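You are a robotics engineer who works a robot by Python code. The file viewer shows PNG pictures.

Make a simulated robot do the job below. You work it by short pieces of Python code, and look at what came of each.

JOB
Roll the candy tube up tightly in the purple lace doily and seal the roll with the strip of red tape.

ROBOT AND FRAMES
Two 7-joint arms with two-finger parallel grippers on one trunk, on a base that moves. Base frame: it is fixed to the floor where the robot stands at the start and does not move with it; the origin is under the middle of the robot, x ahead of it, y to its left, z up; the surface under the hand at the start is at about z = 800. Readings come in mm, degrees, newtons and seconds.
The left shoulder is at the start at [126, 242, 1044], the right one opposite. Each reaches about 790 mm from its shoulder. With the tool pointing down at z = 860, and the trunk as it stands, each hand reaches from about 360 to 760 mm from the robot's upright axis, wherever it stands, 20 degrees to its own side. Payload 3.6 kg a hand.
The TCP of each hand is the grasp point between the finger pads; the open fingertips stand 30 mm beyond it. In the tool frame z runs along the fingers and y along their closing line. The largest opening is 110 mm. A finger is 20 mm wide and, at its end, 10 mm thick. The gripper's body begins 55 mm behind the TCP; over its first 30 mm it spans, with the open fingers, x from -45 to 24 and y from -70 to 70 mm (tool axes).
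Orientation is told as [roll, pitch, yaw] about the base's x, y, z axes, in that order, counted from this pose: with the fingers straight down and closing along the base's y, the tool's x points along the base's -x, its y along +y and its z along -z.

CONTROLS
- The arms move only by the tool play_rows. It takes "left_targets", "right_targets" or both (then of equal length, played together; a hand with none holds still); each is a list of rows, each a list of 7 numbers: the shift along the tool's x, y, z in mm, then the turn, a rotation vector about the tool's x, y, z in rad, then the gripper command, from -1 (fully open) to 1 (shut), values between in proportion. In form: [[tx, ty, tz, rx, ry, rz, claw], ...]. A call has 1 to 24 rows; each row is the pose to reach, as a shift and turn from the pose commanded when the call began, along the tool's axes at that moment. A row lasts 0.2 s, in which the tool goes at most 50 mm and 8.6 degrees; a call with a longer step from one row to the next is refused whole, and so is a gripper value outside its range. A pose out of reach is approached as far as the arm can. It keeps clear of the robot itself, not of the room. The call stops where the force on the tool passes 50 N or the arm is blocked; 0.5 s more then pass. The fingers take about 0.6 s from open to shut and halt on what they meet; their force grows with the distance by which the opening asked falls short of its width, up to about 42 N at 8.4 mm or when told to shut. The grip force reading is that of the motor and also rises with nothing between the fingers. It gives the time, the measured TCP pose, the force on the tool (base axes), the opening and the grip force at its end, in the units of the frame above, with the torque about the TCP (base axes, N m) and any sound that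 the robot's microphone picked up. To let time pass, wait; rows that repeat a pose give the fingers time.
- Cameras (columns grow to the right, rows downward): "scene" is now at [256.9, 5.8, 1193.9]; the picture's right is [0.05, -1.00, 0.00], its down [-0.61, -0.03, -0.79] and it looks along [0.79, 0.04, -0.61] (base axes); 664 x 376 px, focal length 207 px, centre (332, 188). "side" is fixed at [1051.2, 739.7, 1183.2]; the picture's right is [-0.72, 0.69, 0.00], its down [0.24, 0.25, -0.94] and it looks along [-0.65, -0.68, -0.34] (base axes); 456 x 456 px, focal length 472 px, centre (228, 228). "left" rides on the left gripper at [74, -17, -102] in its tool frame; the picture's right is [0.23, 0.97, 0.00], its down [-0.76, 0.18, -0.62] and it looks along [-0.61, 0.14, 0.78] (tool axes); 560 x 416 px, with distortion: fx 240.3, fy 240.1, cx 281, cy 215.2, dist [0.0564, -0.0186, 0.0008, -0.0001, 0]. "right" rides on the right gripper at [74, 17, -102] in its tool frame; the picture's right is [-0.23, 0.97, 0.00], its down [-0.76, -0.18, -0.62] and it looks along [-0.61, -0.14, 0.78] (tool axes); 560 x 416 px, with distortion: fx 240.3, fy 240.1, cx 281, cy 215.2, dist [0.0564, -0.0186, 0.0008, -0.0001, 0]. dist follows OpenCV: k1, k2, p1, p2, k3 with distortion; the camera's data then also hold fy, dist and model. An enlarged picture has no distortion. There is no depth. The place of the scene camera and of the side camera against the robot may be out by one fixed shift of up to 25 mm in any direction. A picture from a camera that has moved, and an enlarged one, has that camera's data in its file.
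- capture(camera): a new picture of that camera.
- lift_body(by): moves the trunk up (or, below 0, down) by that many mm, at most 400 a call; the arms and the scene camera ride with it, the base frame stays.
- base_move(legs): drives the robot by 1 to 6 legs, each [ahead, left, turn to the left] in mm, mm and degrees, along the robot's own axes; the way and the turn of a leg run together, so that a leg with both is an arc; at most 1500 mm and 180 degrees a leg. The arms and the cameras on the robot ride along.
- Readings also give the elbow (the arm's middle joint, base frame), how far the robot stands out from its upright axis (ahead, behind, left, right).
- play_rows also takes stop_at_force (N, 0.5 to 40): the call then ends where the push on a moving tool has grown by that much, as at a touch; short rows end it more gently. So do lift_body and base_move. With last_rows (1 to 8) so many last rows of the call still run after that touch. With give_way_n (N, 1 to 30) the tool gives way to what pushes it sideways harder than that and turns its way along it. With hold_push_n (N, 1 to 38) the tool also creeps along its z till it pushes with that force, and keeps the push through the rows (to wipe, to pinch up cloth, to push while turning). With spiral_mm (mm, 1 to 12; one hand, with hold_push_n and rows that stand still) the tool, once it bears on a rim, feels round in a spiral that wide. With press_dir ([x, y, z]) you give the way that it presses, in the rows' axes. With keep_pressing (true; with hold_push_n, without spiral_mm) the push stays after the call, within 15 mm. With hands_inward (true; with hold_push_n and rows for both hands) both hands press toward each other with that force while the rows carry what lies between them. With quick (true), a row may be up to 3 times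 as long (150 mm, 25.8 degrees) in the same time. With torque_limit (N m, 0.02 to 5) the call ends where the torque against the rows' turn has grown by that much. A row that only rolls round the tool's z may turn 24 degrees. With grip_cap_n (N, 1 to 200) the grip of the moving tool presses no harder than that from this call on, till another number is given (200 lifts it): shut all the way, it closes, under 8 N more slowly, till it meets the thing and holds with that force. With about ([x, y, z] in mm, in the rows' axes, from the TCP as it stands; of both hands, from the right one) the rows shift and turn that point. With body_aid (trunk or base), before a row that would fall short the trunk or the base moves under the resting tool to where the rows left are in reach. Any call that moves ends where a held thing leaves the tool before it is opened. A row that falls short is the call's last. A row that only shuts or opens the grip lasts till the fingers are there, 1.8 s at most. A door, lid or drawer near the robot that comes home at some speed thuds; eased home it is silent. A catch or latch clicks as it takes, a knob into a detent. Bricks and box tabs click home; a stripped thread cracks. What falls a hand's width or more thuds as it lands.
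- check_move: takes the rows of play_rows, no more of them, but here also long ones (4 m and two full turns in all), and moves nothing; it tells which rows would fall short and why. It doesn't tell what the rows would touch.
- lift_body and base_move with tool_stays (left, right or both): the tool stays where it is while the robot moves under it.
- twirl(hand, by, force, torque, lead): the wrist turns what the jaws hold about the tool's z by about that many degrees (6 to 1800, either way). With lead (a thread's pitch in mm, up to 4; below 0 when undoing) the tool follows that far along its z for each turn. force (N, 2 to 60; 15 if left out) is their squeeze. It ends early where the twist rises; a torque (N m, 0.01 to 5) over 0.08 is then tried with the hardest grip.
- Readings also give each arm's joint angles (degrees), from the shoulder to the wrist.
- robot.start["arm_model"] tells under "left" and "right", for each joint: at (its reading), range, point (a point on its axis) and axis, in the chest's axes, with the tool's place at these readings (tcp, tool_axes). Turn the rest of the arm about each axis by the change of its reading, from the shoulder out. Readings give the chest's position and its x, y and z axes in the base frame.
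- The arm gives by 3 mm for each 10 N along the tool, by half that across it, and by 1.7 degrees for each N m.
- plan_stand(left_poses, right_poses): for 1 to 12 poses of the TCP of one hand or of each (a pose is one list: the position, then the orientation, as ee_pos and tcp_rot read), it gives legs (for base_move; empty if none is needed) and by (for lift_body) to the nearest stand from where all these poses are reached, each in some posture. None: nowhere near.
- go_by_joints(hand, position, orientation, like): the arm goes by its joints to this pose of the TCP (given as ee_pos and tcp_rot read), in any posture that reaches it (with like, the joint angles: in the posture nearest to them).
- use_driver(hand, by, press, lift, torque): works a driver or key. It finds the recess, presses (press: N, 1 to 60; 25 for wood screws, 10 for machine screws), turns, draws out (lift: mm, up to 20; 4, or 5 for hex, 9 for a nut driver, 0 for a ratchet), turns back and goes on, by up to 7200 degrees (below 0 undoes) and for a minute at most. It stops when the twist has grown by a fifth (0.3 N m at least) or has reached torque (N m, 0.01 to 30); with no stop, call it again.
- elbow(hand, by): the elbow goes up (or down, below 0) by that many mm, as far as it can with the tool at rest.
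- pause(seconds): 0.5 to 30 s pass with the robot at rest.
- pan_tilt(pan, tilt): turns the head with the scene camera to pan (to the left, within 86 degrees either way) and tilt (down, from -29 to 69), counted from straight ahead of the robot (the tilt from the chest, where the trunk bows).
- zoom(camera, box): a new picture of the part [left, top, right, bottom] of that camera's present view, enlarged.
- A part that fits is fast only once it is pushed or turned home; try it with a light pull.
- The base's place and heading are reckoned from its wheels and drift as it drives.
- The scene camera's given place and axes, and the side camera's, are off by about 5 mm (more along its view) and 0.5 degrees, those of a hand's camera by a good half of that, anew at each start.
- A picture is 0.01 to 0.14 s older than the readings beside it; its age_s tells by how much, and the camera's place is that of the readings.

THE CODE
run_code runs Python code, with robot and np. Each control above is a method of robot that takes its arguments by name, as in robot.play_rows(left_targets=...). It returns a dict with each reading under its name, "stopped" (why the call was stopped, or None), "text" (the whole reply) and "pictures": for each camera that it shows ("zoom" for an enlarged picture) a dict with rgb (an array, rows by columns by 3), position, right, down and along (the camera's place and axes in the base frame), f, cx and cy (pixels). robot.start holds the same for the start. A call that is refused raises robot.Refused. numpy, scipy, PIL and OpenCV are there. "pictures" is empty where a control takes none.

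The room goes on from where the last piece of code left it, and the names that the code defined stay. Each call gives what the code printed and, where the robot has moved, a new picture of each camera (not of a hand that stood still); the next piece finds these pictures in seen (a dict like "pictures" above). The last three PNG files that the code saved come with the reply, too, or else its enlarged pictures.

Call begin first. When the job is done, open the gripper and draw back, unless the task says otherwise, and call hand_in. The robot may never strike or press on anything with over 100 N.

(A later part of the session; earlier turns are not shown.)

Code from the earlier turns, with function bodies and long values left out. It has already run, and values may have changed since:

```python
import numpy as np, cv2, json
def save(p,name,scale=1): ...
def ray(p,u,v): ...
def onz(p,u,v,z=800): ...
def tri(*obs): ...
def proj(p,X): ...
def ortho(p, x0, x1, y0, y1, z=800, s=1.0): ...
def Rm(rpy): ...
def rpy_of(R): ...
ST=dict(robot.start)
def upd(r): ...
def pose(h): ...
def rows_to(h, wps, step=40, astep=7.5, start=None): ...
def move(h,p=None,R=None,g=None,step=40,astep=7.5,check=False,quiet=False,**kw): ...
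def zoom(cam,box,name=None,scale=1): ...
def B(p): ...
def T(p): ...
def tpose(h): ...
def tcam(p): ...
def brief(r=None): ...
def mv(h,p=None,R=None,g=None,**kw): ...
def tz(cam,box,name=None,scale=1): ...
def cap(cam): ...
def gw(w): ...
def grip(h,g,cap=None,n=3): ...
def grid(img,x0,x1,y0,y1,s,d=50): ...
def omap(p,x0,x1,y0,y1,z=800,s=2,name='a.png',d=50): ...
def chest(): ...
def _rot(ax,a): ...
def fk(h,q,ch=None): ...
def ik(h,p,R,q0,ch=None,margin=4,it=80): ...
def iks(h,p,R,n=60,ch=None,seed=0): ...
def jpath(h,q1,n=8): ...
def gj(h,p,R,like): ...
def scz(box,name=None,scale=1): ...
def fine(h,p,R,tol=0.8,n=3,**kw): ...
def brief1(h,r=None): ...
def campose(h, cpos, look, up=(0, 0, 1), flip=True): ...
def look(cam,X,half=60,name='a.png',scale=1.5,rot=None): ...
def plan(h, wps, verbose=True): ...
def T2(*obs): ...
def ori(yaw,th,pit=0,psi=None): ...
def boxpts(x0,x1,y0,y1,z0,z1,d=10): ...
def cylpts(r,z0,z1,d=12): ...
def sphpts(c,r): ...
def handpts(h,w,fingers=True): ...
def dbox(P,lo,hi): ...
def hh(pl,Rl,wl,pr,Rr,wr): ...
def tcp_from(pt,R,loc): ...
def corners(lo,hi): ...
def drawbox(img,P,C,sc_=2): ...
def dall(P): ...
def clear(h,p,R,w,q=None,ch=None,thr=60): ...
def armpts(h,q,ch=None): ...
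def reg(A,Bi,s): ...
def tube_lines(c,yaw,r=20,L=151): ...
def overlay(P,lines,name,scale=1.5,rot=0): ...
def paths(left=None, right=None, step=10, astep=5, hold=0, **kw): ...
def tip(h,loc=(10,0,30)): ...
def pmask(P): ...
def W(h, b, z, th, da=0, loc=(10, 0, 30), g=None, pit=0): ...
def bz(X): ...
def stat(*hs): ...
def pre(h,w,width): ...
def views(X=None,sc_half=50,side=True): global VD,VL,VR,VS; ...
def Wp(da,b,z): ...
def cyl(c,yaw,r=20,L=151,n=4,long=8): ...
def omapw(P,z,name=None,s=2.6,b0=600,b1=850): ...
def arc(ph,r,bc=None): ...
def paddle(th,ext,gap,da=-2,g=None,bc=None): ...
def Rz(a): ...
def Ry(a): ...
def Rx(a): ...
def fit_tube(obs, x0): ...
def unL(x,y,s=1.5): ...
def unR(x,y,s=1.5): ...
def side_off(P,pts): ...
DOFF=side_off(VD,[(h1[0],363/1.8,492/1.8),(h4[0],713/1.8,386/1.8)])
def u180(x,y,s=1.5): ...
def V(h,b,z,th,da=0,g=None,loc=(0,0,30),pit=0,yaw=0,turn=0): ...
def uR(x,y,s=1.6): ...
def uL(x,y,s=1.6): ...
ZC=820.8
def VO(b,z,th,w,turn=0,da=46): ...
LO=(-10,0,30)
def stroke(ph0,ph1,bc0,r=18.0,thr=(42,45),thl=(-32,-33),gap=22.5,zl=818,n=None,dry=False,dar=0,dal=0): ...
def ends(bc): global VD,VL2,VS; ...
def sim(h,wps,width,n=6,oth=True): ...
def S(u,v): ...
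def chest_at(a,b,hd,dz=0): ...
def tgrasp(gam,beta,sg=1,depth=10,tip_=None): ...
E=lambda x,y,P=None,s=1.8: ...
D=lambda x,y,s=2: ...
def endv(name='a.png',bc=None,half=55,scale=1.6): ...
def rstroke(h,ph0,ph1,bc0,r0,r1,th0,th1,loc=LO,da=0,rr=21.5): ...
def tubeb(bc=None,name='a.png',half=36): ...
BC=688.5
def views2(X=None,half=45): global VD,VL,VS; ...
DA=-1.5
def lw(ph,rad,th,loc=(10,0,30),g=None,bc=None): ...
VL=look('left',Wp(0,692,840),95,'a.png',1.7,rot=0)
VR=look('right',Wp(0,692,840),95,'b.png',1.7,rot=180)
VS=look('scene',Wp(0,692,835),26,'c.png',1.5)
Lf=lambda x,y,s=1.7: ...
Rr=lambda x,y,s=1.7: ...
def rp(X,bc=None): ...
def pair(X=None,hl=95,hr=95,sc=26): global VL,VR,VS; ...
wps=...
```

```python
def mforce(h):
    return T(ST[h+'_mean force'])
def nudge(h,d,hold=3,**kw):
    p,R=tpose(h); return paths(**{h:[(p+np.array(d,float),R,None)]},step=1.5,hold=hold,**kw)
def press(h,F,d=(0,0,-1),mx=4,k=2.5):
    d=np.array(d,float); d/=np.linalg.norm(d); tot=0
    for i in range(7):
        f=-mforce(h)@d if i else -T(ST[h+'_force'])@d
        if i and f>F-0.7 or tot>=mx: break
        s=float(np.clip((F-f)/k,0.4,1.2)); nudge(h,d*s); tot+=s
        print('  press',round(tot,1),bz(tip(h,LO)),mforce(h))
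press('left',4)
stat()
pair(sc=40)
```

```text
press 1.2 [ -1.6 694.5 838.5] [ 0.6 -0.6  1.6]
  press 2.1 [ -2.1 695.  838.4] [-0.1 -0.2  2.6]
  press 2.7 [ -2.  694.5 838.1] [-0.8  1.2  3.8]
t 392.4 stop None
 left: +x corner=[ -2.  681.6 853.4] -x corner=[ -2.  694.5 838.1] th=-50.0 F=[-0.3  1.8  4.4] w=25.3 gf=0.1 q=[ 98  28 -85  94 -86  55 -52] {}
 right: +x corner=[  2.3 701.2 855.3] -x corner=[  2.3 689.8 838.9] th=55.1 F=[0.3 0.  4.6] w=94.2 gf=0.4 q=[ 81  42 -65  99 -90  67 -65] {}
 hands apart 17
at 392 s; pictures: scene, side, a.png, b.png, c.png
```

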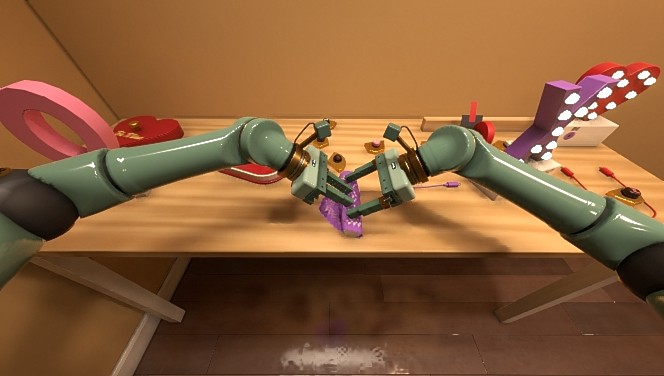

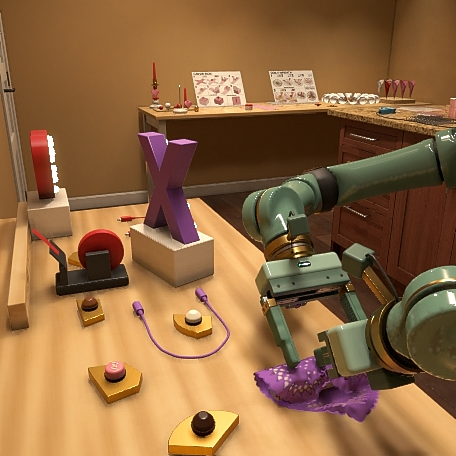

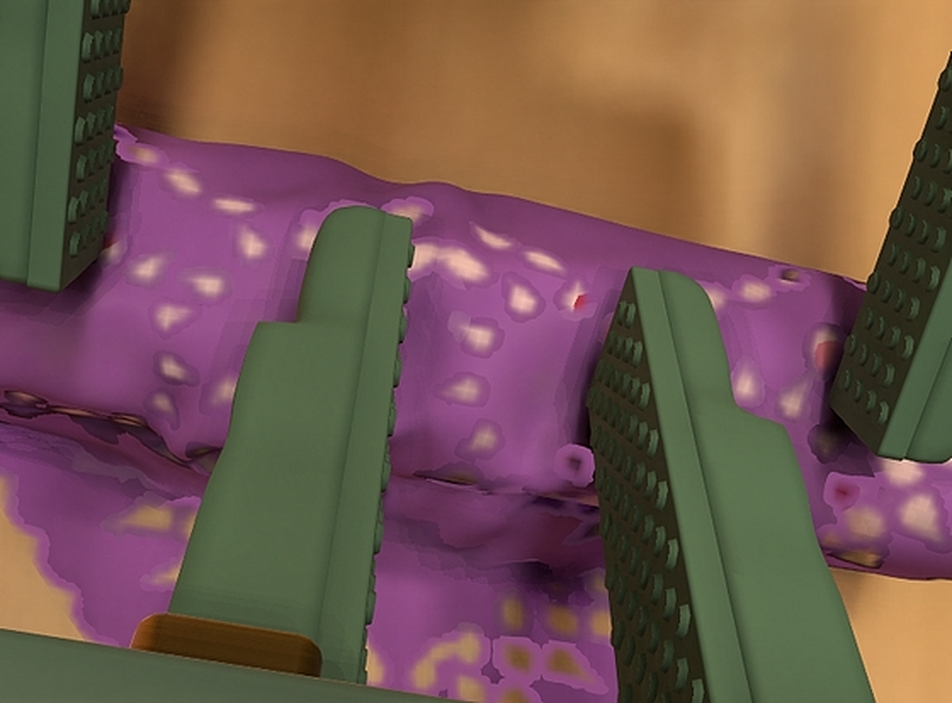

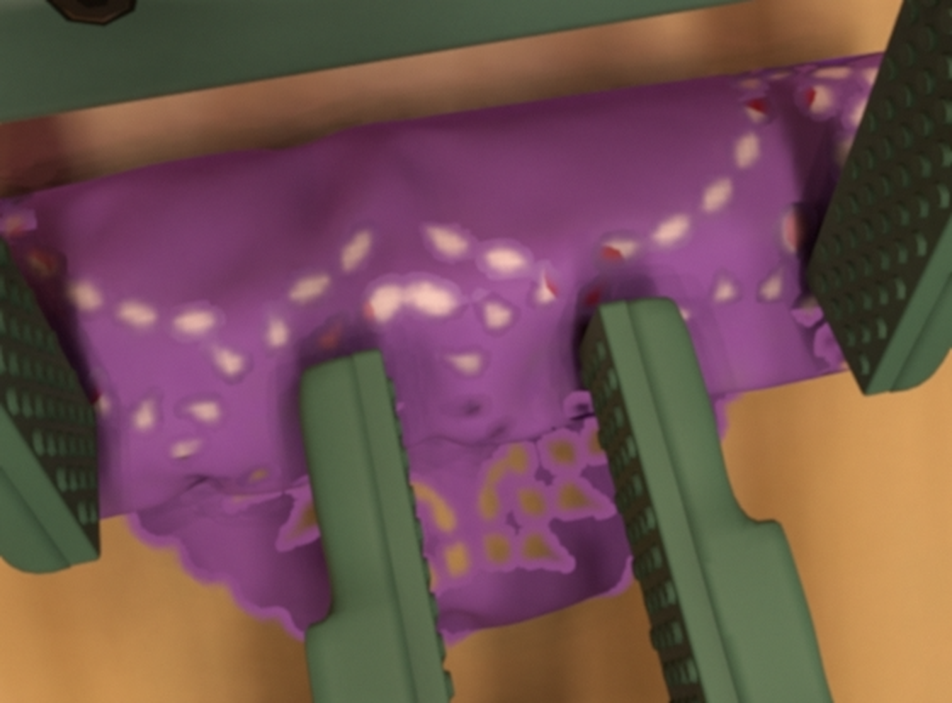

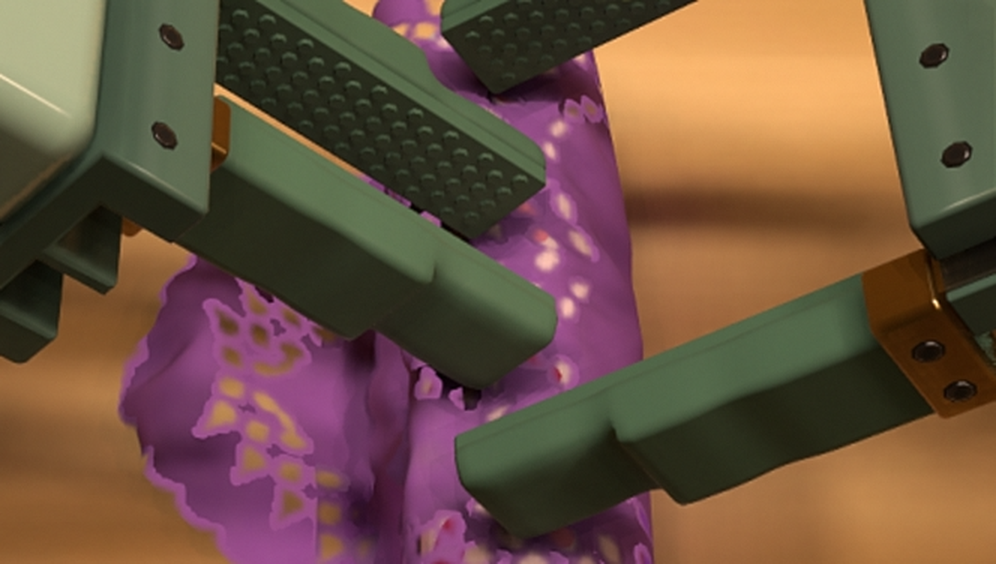

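```python
def thof(h):
    p,R=tpose(h); return float(np.degrees(np.arctan2(R[1,2],-R[2,2])))
def polar(h,loc=LO,bc=None):
    bc=BC if bc is None else bc; q=bz(tip(h,loc)); return q[0],np.degrees(np.arctan2(bc-q[1],ZC-q[2]))%360,np.hypot(q[1]-bc,q[2]-ZC)
def rollby(dph,hands=('left','right'),rr=20.6,th={},dr=0,step=3):
    global BC
    w={}
    for h in hands:
        da,ph,rad=polar(h); t0=thof(h); w[h],bc=rstroke(h,ph,ph+dph,BC,rad,rad+dr,t0,th.get(h,t0),LO,da,rr)
    r=paths(**w,step=step,hold=3); BC=bc
    for h in hands: print(h,np.round(polar(h),1),mforce(h))
    print('BC',BC)
rollby(-18)
if mforce('left')[2]<2.5: press('left',4)
VS=tubeb(name='a.png')
```

```text
left [ -2.4 184.1  19.6] [-0.4 -0.2  6.5]
right [ -0.1 167.4  19.3] [2.8 0.5 6.8]
BC 682.028319133605
at 395 s; pictures: scene, right, left, side, a.png
```

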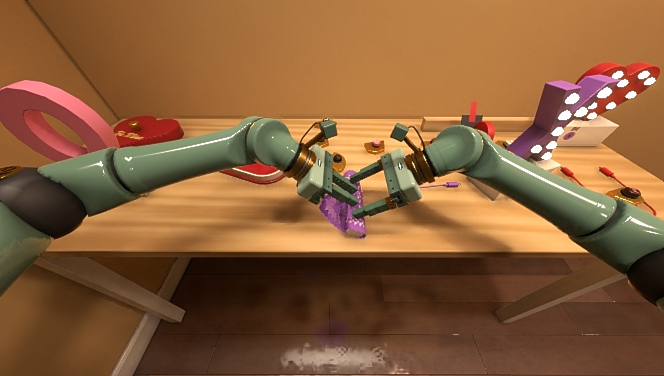

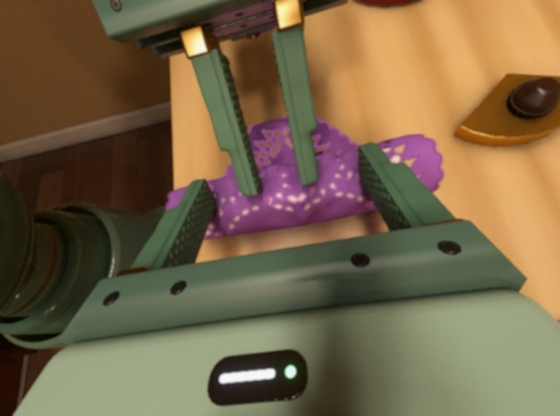

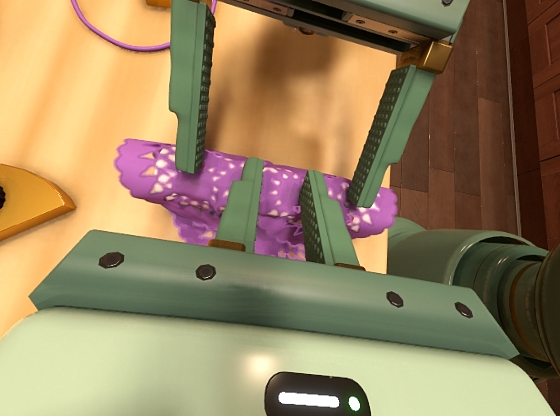

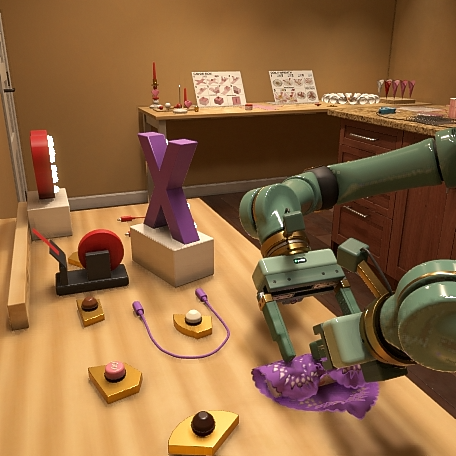

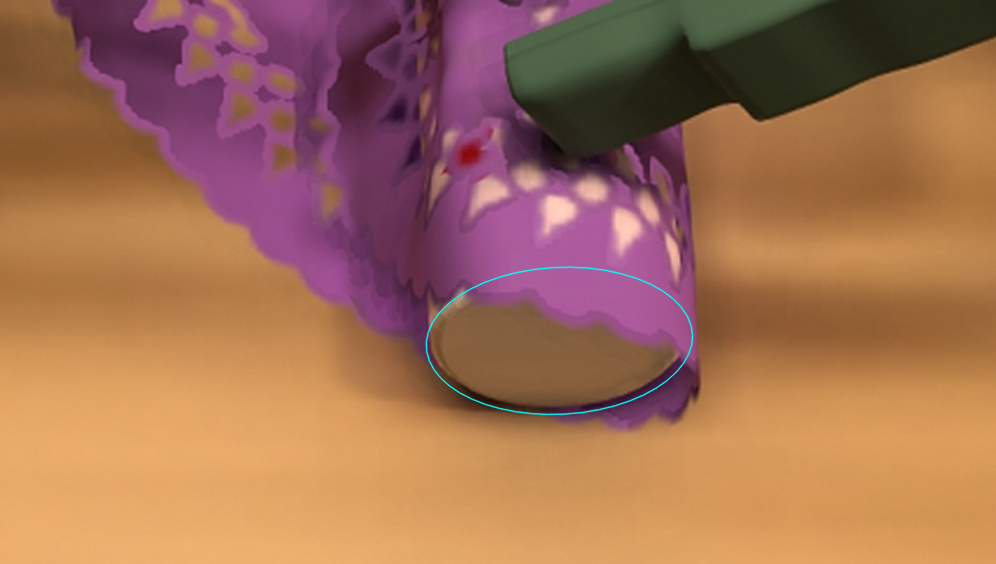

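```python
BC=682.4
def rw(ph,rad,th=55,loc=LO,g=None,bc=None,da=-2):
    b,z=arc(ph,rad,bc); return W('right',b,z,th,da,loc,g)
wps=[W('right',676,855,55,-2,LO),W('right',676,855,55,-2,LO,gw(58)),W('right',681,851,55,-2,LO),W('right',683,845,55,-2,LO),rw(192,20.5),rw(193,18.8)]
sim('right',wps[1:],58)
r=paths(right=wps[:1],step=4); r=paths(right=wps[1:2],hold=4); r=paths(right=wps[2:],step=2,hold=3)
print(np.round(polar('right'),1),mforce('right'),mforce('left'))
if mforce('right')[2]<3: press('right',4)
stat(); pair(sc=45)
```

```text
[388. 657. 880.] [ 82.  44. -64. 100. -88.  69. -65.] err 0.0 hh 2 {}
[388. 662. 876.] [ 82.  43. -64.  99. -89.  68. -65.] err 0.0 hh 1 {}
[388. 664. 870.] [ 81.  43. -65.  99. -89.  67. -65.] err 0.0 hh 2 {}
[388. 668. 866.] [ 81.  42. -65.  99. -89.  67. -65.] err 0.0 hh 3 {}
[388. 668. 865.] [ 81.  42. -65.  99. -89.  67. -65.] err 0.0 hh 3 {}
[ -1.5 192.5  18.7] [ 0.1 -0.4  2.1] [-0.3  1.3  6. ]
  press 1.0 [ -1.6 686.6 839. ] [-0.8 -0.3  3.7]
t 401.6 stop None
 left: +x corner=[ -1.9 672.2 855. ] -x corner=[ -1.9 685.  839.7] th=-50.1 F=[0.9 0.9 6. ] w=25.4 gf=0.4 q=[ 98  27 -85  93 -87  54 -50] {}
 right: +x corner=[ -1.6 698.1 855.4] -x corner=[ -1.6 686.6 839. ] th=55.0 F=[ 0.3 -0.8  3.5] w=58.2 gf=0.0 q=[ 81  42 -65  99 -90  67 -65] {}
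 hands apart 5
at 402 s; pictures: scene, right, side, a.png, b.png, c.png
```

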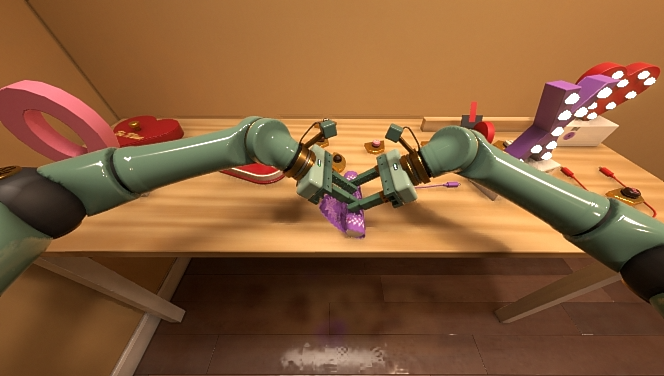

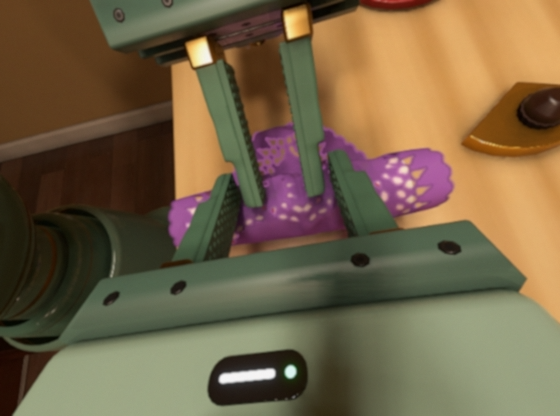

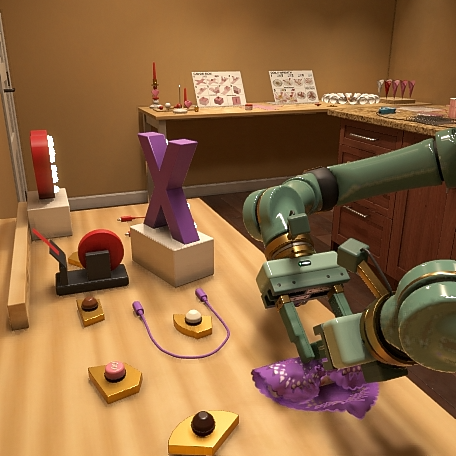

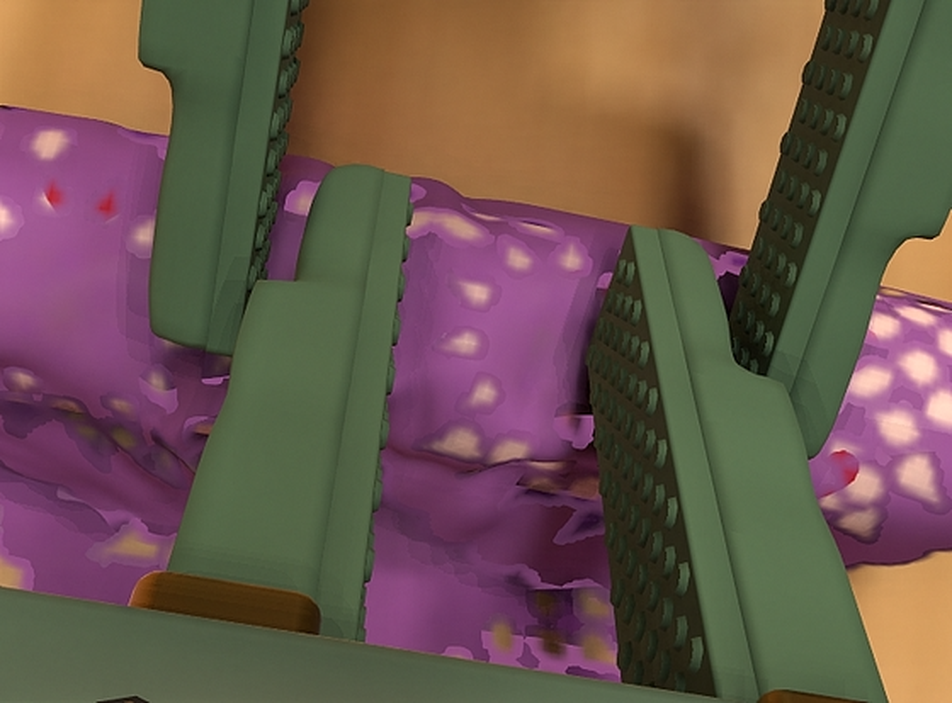

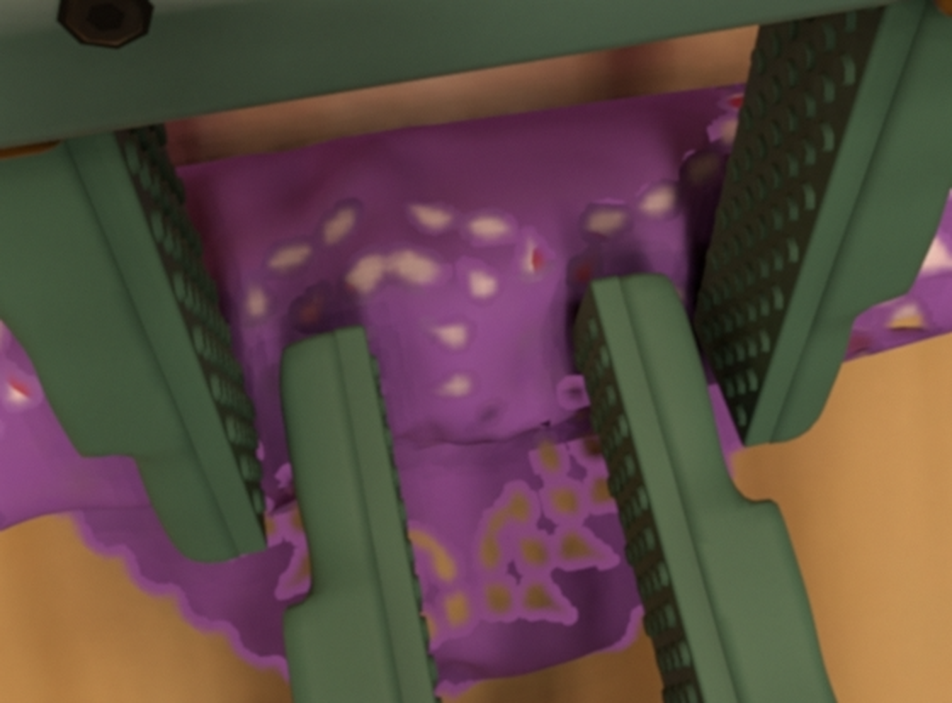

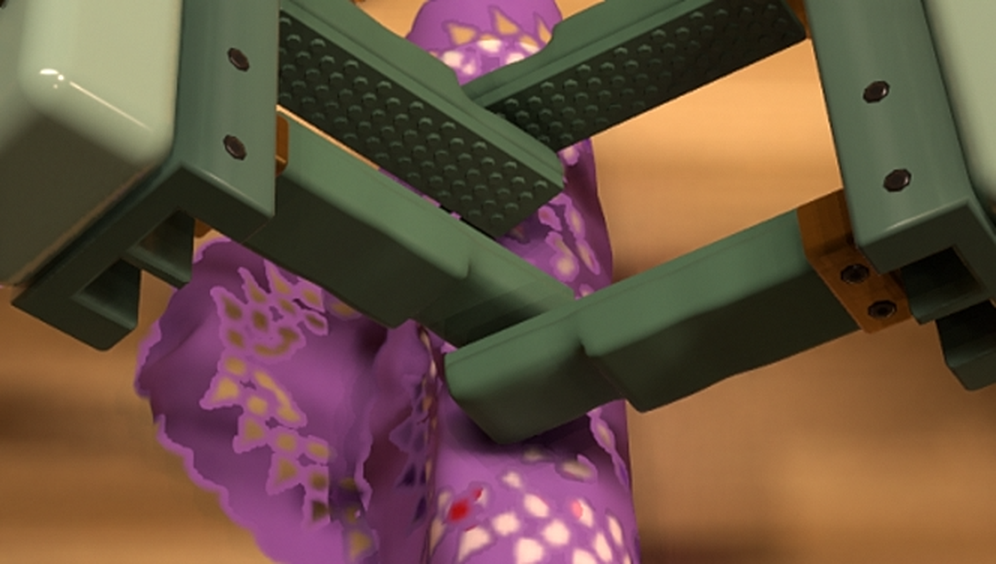

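```python
wps=[W('left',690,846,-50,DA,LO),W('left',725,872,-48,DA,LO),W('left',800,868,-30,DA,LO)]
sim('left',wps,26)
r=paths(left=wps[:1],step=3); r=paths(left=wps[1:],step=10,hold=1)
print(mforce('right') if 'right_mean force' in r else T(ST['right_force']))
rollby(-18,('right',))
if mforce('right')[2]<3: press('right',4)
stat()
VL=look('left',Wp(0,715,825),130,'a.png',1.6,rot=0)
VR=look('right',Wp(0,715,825),110,'b.png',1.6,rot=180)
VD=tz('side',[250,330,400,455],'c.png',2); VD['position']=VD['position']+DOFF
```

```text
[388. 707. 873.] [ 98.  28. -85.  93. -86.  55. -51.] err 0.0 hh 6 {}
[389. 741. 900.] [102.  33. -84.  96. -84.  60. -53.] err 0.0 hh 6 {}
[389. 806. 899.] [113.  36. -93.  96. -91.  76. -55.] err 0.0 hh 39 {}
[-0.3  0.6  3.8]
right [ -2.3 172.7  19.2] [-0.5 -0.1  4.5]
BC 675.928319133605
t 407.9 stop None
 left: +x corner=[ -1.4 782.6 876.2] -x corner=[ -1.5 799.9 866.2] th=-29.9 F=[0.9 0.  0.4] w=25.3 gf=0.0 q=[113  35 -94  96 -90  75 -55] {}
 right: +x corner=[ -2.3 685.  856.2] -x corner=[ -2.3 673.5 839.8] th=55.0 F=[-0.1 -0.5  5.1] w=58.2 gf=0.3 q=[ 80  44 -64  99 -88  68 -67] {}
 hands apart 100
at 408 s; pictures: scene, right, left, side, a.png, b.png, c.png
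```

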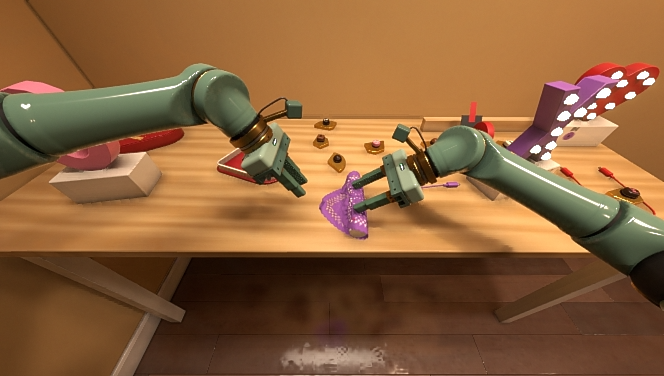

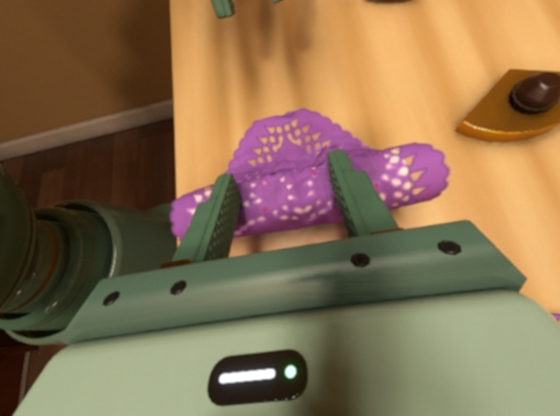

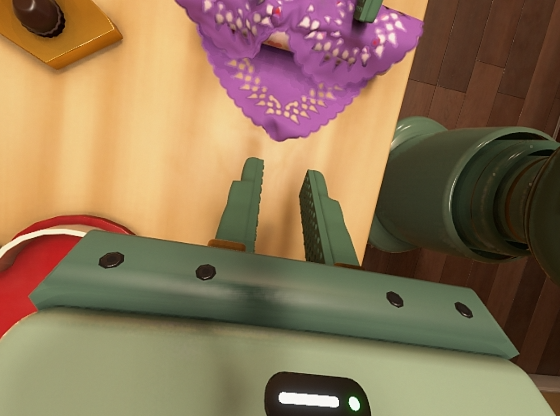

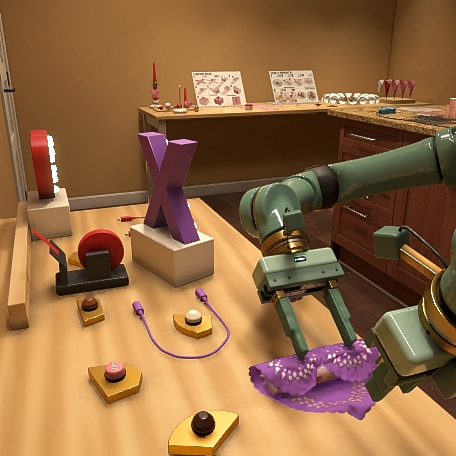

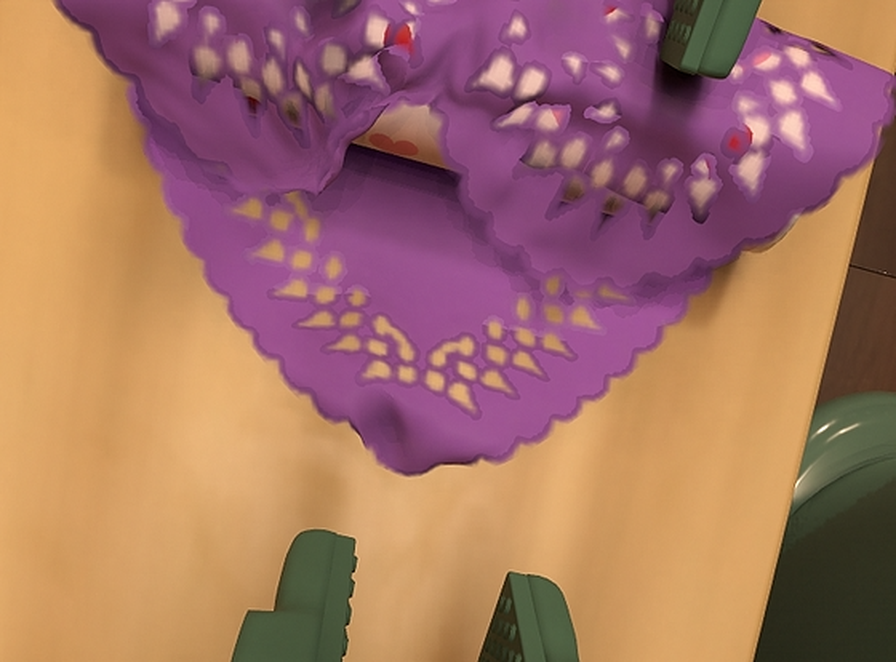

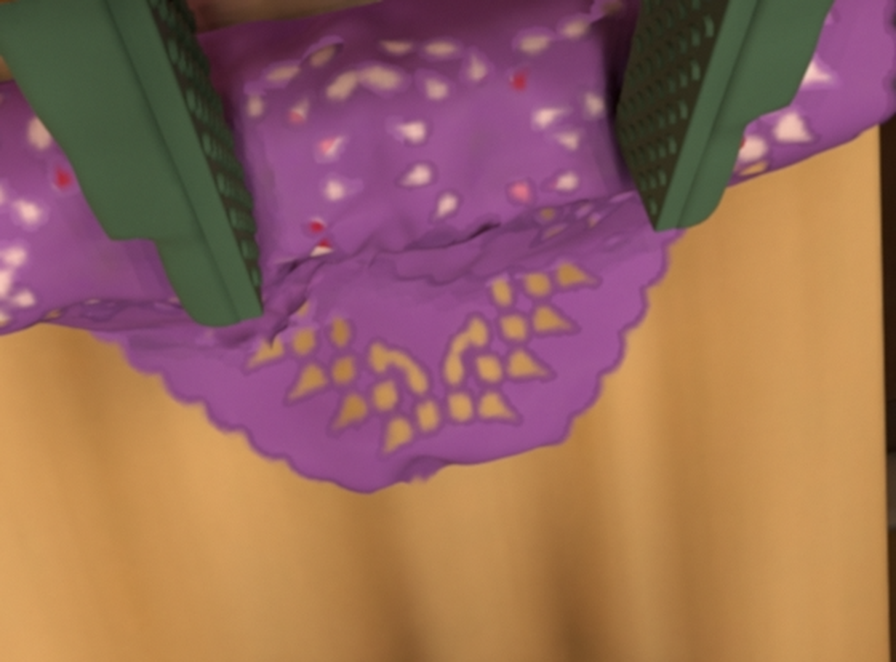

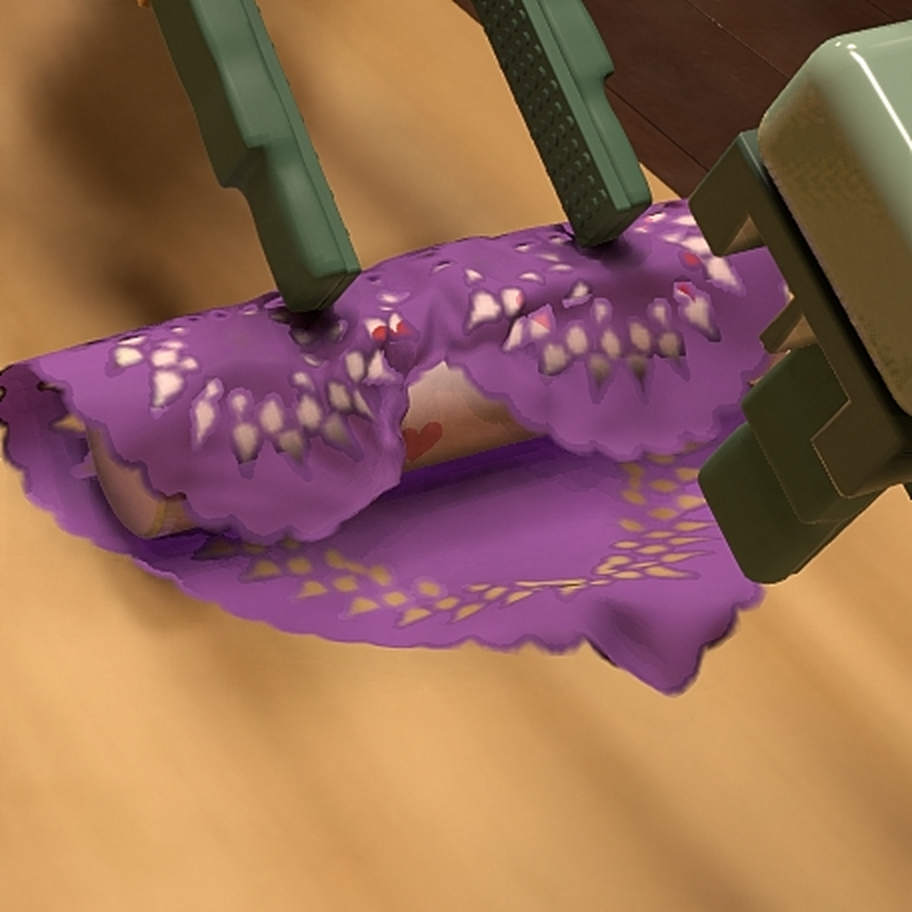

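```python
Lf=lambda x,y,s=1.6:(VL,x/s,y/s)
Rr=lambda x,y,s=1.6:(VR,)+u180(x,y,s)
for n,obs in [('tip',(Lf(410,474),D(675,694))),('hole c',(Lf(463,396),Rr(495,407))),('hole f',(Lf(375,370),Rr(398,434))),('hole f2',(Lf(345,343),Rr(350,410))),('hole n',(Lf(497,382),Rr(527,367))),
  ('notch',(Lf(405,103),D(445,362))),('far lobe corner',(Lf(322,190),D(397,480))),('near lobe hole1',(Lf(543,155),D(551,358))),('near lobe hole2',(Lf(635,182),D(637,343))),('far hole',(Lf(205,60),D(242,442))),('far hole2',(Lf(268,75),D(308,415))),('mid',(Lf(497,74),D(484,305))),('mid2',(Lf(518,25),Rr(446,204)))]:
    X,e=tri(*obs); print(n,rp(X),e)
for pt in[(640,458),(600,455),(700,450),(300,542),(260,538)]:
    l=np.array([onz(VD,pt[0]/2,pt[1]/2,z) for z in(810,815,820,825)]); print(pt,(proj(VL,l)*1.6).round().astype(int).tolist(),[bz(x)[1].round(1) for x in l])
VS=look('scene',Wp(0,705,825),45,'a.png',1.5)
```

```text
tip da -2.5 b 757.9 z 799.5 r 84.7 phi 284 [0.7, 0.7]
hole c da -9.7 b 740.4 z 814.1 r 64.8 phi 276 [1.0, 1.0]
hole f da 11.3 b 739.9 z 816.0 r 64.1 phi 274 [0.3, 0.3]
hole f2 da 19.5 b 734.6 z 812.3 r 59.3 phi 278 [0.5, 0.5]
hole n da -17.6 b 734.7 z 811.4 r 59.5 phi 279 [0.8, 0.8]
notch da 14.4 b 695.7 z 836.7 r 25.5 phi 231 [1.8, 1.8]
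far lobe corner da 29.5 b 707.1 z 819.8 r 31.1 phi 272 [0.3, 0.3]
near lobe hole1 da -16.4 b 690.4 z 824.9 r 15.1 phi 254 [0.4, 0.4]
near lobe hole2 da -38.9 b 688.6 z 821.6 r 12.7 phi 266 [0.5, 0.5]
far hole da 56.4 b 692.1 z 825.9 r 16.9 phi 252 [0.9, 0.9]
far hole2 da 42.9 b 693.6 z 829.8 r 19.9 phi 243 [1.0, 1.0]
mid da -1.8 b 685.9 z 838.7 r 20.6 phi 209 [0.7, 0.7]
mid2 da -2.1 b 679.4 z 844.5 r 24.0 phi 188 [1.0, 1.0]
(640, 458) [[554, 281], [538, 292], [521, 304], [504, 316]] [np.float64(708.6), np.float64(713.8), np.float64(719.0), np.float64(724.3)]
(600, 455) [[530, 258], [513, 268], [496, 280], [478, 291]] [np.float64(704.9), np.float64(710.1), np.float64(715.4), np.float64(720.7)]
(700, 450) [[603, 305], [587, 316], [571, 327], [554, 339]] [np.float64(710.8), np.float64(716.0), np.float64(721.2), np.float64(726.4)]
(300, 542) [[235, 184], [215, 194], [193, 205], [170, 217]] [np.float64(706.3), np.float64(711.5), np.float64(716.8), np.float64(722.1)]
(260, 538) [[208, 158], [187, 168], [165, 179], [142, 190]] [np.float64(702.4), np.float64(707.8), np.float64(713.1), np.float64(718.4)]
at 408 s; pictures: a.png
```

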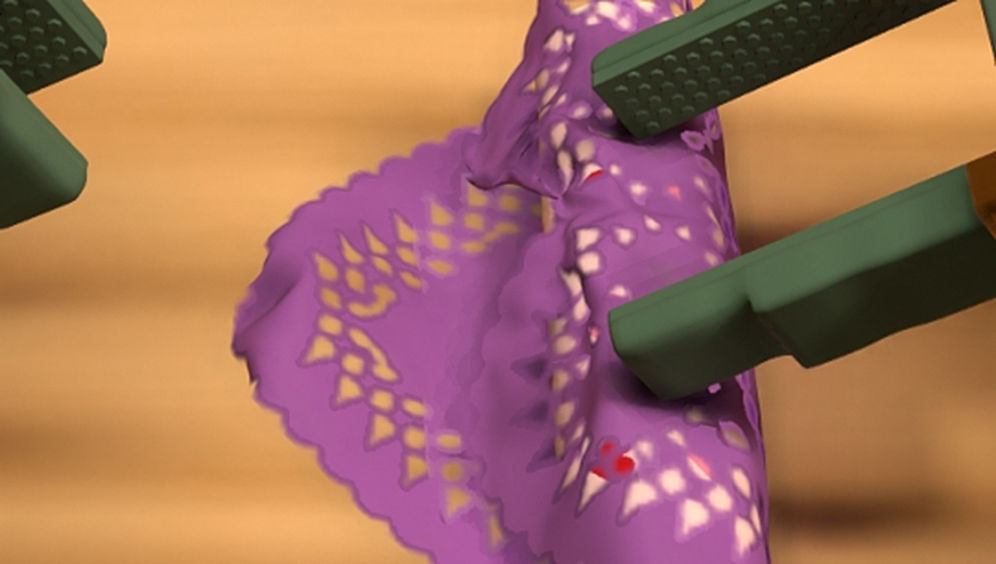

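```python
BC=675.9
wps=[W('left',735,850,-35,6,g=gw(50)),W('left',706,836,-35,6),W('left',700,827,-35,6),W('left',BC+21.5,820,-35,6),W('left',BC+21,815.5,-35,6)]
sim('left',wps,50)
r=paths(left=wps[:2],step=8); r=paths(left=wps[2:],step=2,hold=2); stat()
VS=look('scene',Wp(0,700,825),45,'a.png',1.5)
wps=[W('left',BC+27,816,-35,6),W('left',BC+36,826,-35,6),W('left',760,850,-30,2,g=gw(28))]
r=paths(left=wps[:2],step=3); r=paths(left=wps[2:],step=10,hold=2); stat()
VS=look('scene',Wp(0,700,825),45,'b.png',1.5)
VD=tz('side',[250,330,400,455],'c.png',2); VD['position']=VD['position']+DOFF
```

```text
[396. 760. 869.] [107.  30. -92.  93. -90.  67. -53.] err 0.001 hh 50 {}
[396. 731. 855.] [106.  26. -93.  90. -92.  65. -50.] err 0.0 hh 29 {}
[396. 725. 846.] [105.  24. -93.  89. -92.  64. -49.] err 0.0 hh 29 {'tab': 34}
[396. 723. 839.] [104.  24. -93.  89. -93.  63. -49.] err 0.0 hh 29 {'tab': 27}
[396. 722. 834.] [104.  24. -94.  89. -93.  63. -49.] err 0.0 hh 29 {'tab': 23}
t 413.7 stop None
 left: +x corner=[  5.  696.7 817. ] -x corner=[  5.1 713.1 805.5] th=-35.2 F=[0.5 0.4 0.6] w=50.5 gf=0.5 q=[103  24 -93  89 -93  64 -50] {'tab': 24}
 right: +x corner=[ -2.4 685.  856.2] -x corner=[ -2.4 673.5 839.8] th=55.0 F=[-0.6  0.2  4.2] w=58.2 gf=0.1 q=[ 80  44 -64  99 -88  68 -67] {}
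 hands apart 30
t 417.5 stop None
 left: +x corner=[  1.1 758.2 852. ] -x corner=[  1.1 775.5 842. ] th=-30.0 F=[-0.  -1.   0.4] w=28.3 gf=0.1 q=[110  32 -94  95 -92  72 -52] {}
 right: +x corner=[ -2.3 684.8 856.2] -x corner=[ -2.3 673.4 839.8] th=55.0 F=[0.2 0.2 4.4] w=58.2 gf=0.0 q=[ 80  44 -64  99 -88  68 -67] {}
 hands apart 73
at 417 s; pictures: scene, left, side, a.png, b.png, c.png
```

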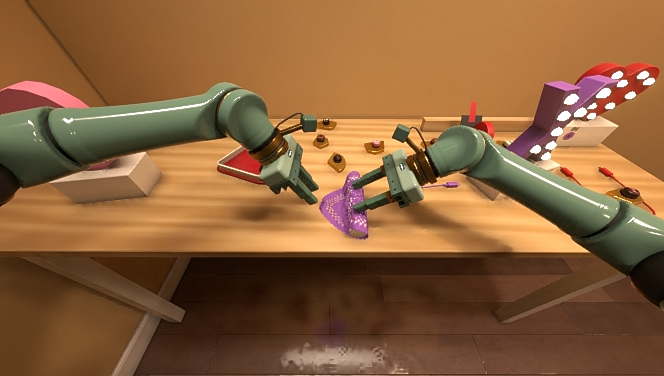

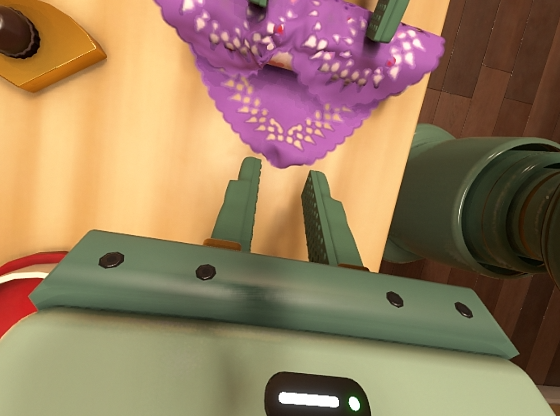

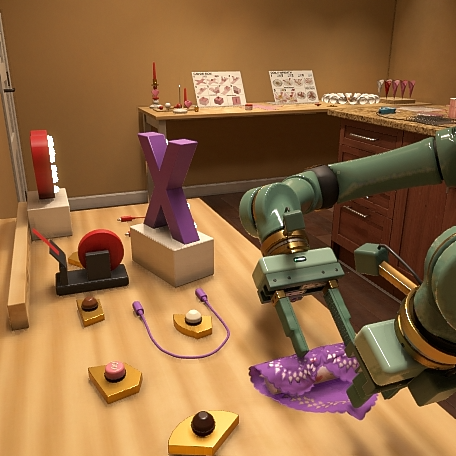

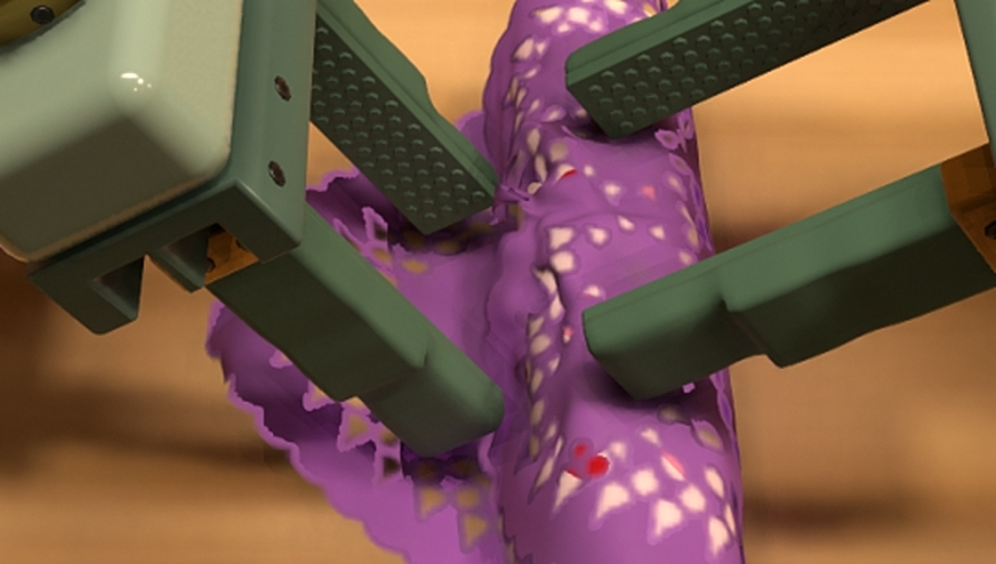

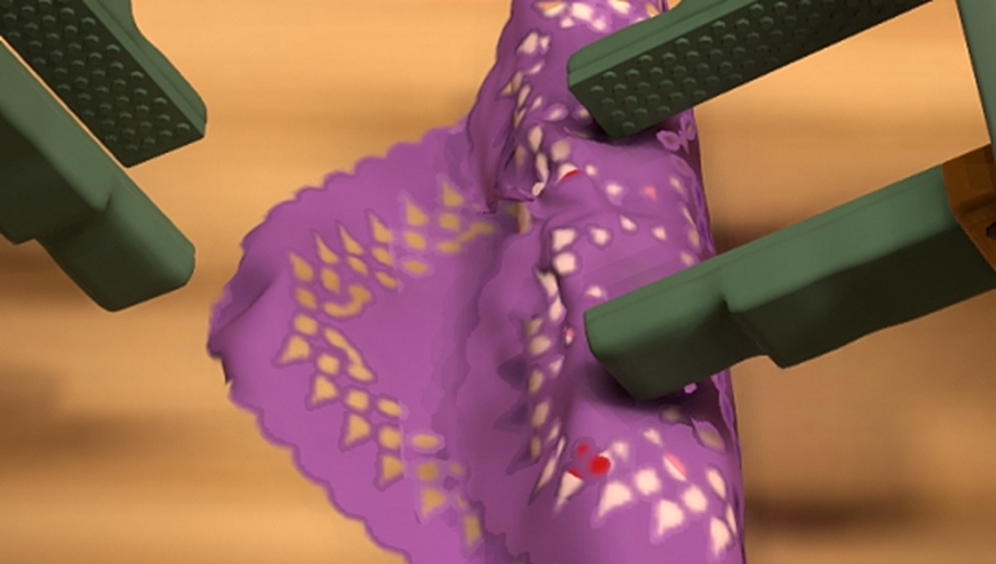

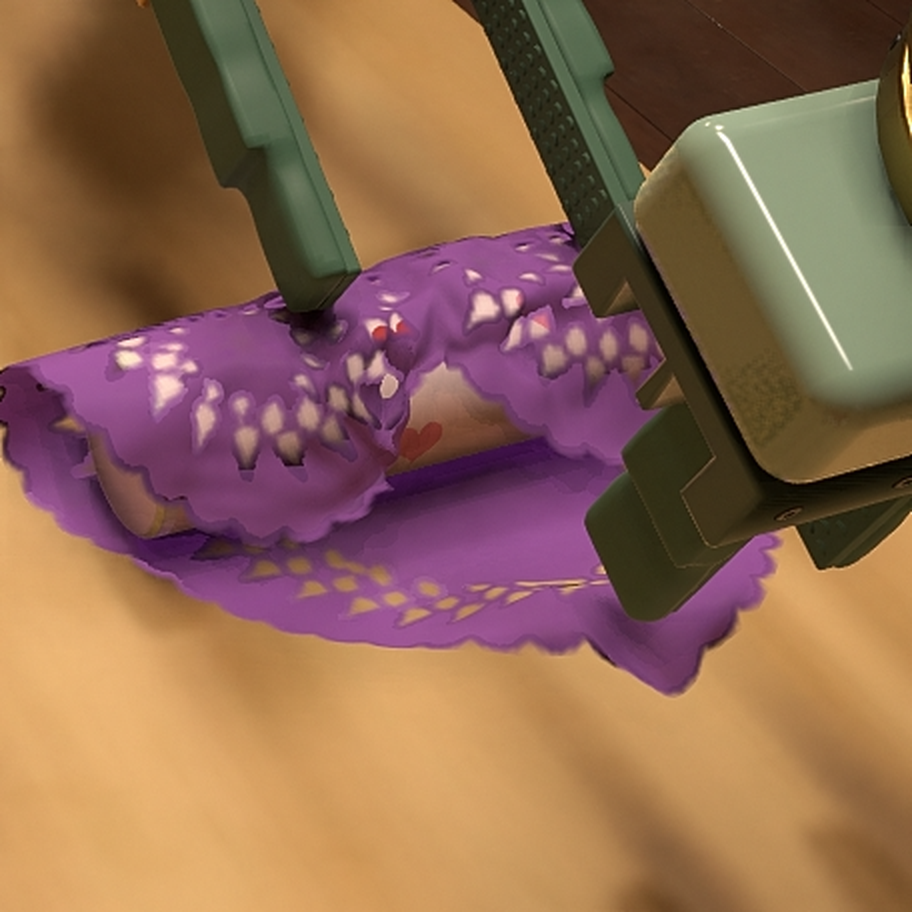

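```python
def lwd(ph,rad,th,da,g=None,bc=None):
    b,z=arc(ph,rad,bc); return W('left',b,z,th,da,(10,0,30),g)
wps=[W('left',735,845,-35,5,g=gw(56)),lwd(250,31,-35,5),lwd(256,24,-35,5),lwd(260,21,-35,5)]
r=paths(left=wps[:2],step=8); r=paths(left=wps[2:],step=2,hold=1)
da,ph,rad=polar('right'); print(ph,rad)
Rw,bc=rstroke('right',ph,ph+25,BC,rad,rad-0.4,55,55,LO,da,20.6)
Lw,_=rstroke('left',260,285,BC,21,21,-35,-33,(10,0,30),5,20.6)
print([round(hh(l[0],l[1],56,r_[0],r_[1],58)) for l,r_ in zip(Lw,Rw)])
r=paths(left=Lw,right=Rw,step=3,hold=3); BC=bc; stat(); print(BC,mforce('right'))
VS=look('scene',Wp(0,705,825),45,'a.png',1.5)
wps=[W('left',BC+30,818,-33,5),W('left',BC+40,830,-33,5),W('left',790,845,-20,0,g=gw(28))]
r=paths(left=wps[:2],step=3); r=paths(left=wps[2:],step=10,hold=2); stat()
VL=look('left',Wp(0,725,820),150,'b.png',1.6,rot=0)
VD=tz('side',[250,330,400,455],'c.png',2); VD['position']=VD['position']+DOFF
VS=look('scene',Wp(0,705,825),45,'a.png',1.5)
```

```text
172.65304117668794 19.19169559499256
[26, 25, 24, 23, 22]
t 423.6 stop None
 left: +x corner=[  4.9 706.8 814.1] -x corner=[  5.1 723.5 803.1] th=-33.3 F=[-0.7  0.8 -0.3] w=56.0 gf=0.0 q=[106  24 -95  90 -92  64 -49] {'tab': 22}
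 right: +x corner=[ -0.9 702.4 854.6] -x corner=[ -0.8 691.  838.2] th=55.1 F=[-0.9  1.1  4.1] w=58.1 gf=0.0 q=[ 81  42 -65  99 -90  67 -64] {}
 hands apart 24
684.8884456477708 [-0.9  1.1  3.5]
t 427.7 stop None
 left: +x corner=[  0.5 789.1 846.3] -x corner=[  0.4 807.9 839.6] th=-19.7 F=[-0.4 -0.1 -0.5] w=28.4 gf=0.1 q=[ 117   31 -100   95  -95   78  -52] {}
 right: +x corner=[ -0.9 702.4 854.6] -x corner=[ -0.8 691.  838.2] th=55.1 F=[-0.8  0.3  3. ] w=58.2 gf=0.0 q=[ 81  42 -65  99 -90  67 -64] {}
 hands apart 87
at 428 s; pictures: scene, right, left, side, b.png, c.png, a.png
```

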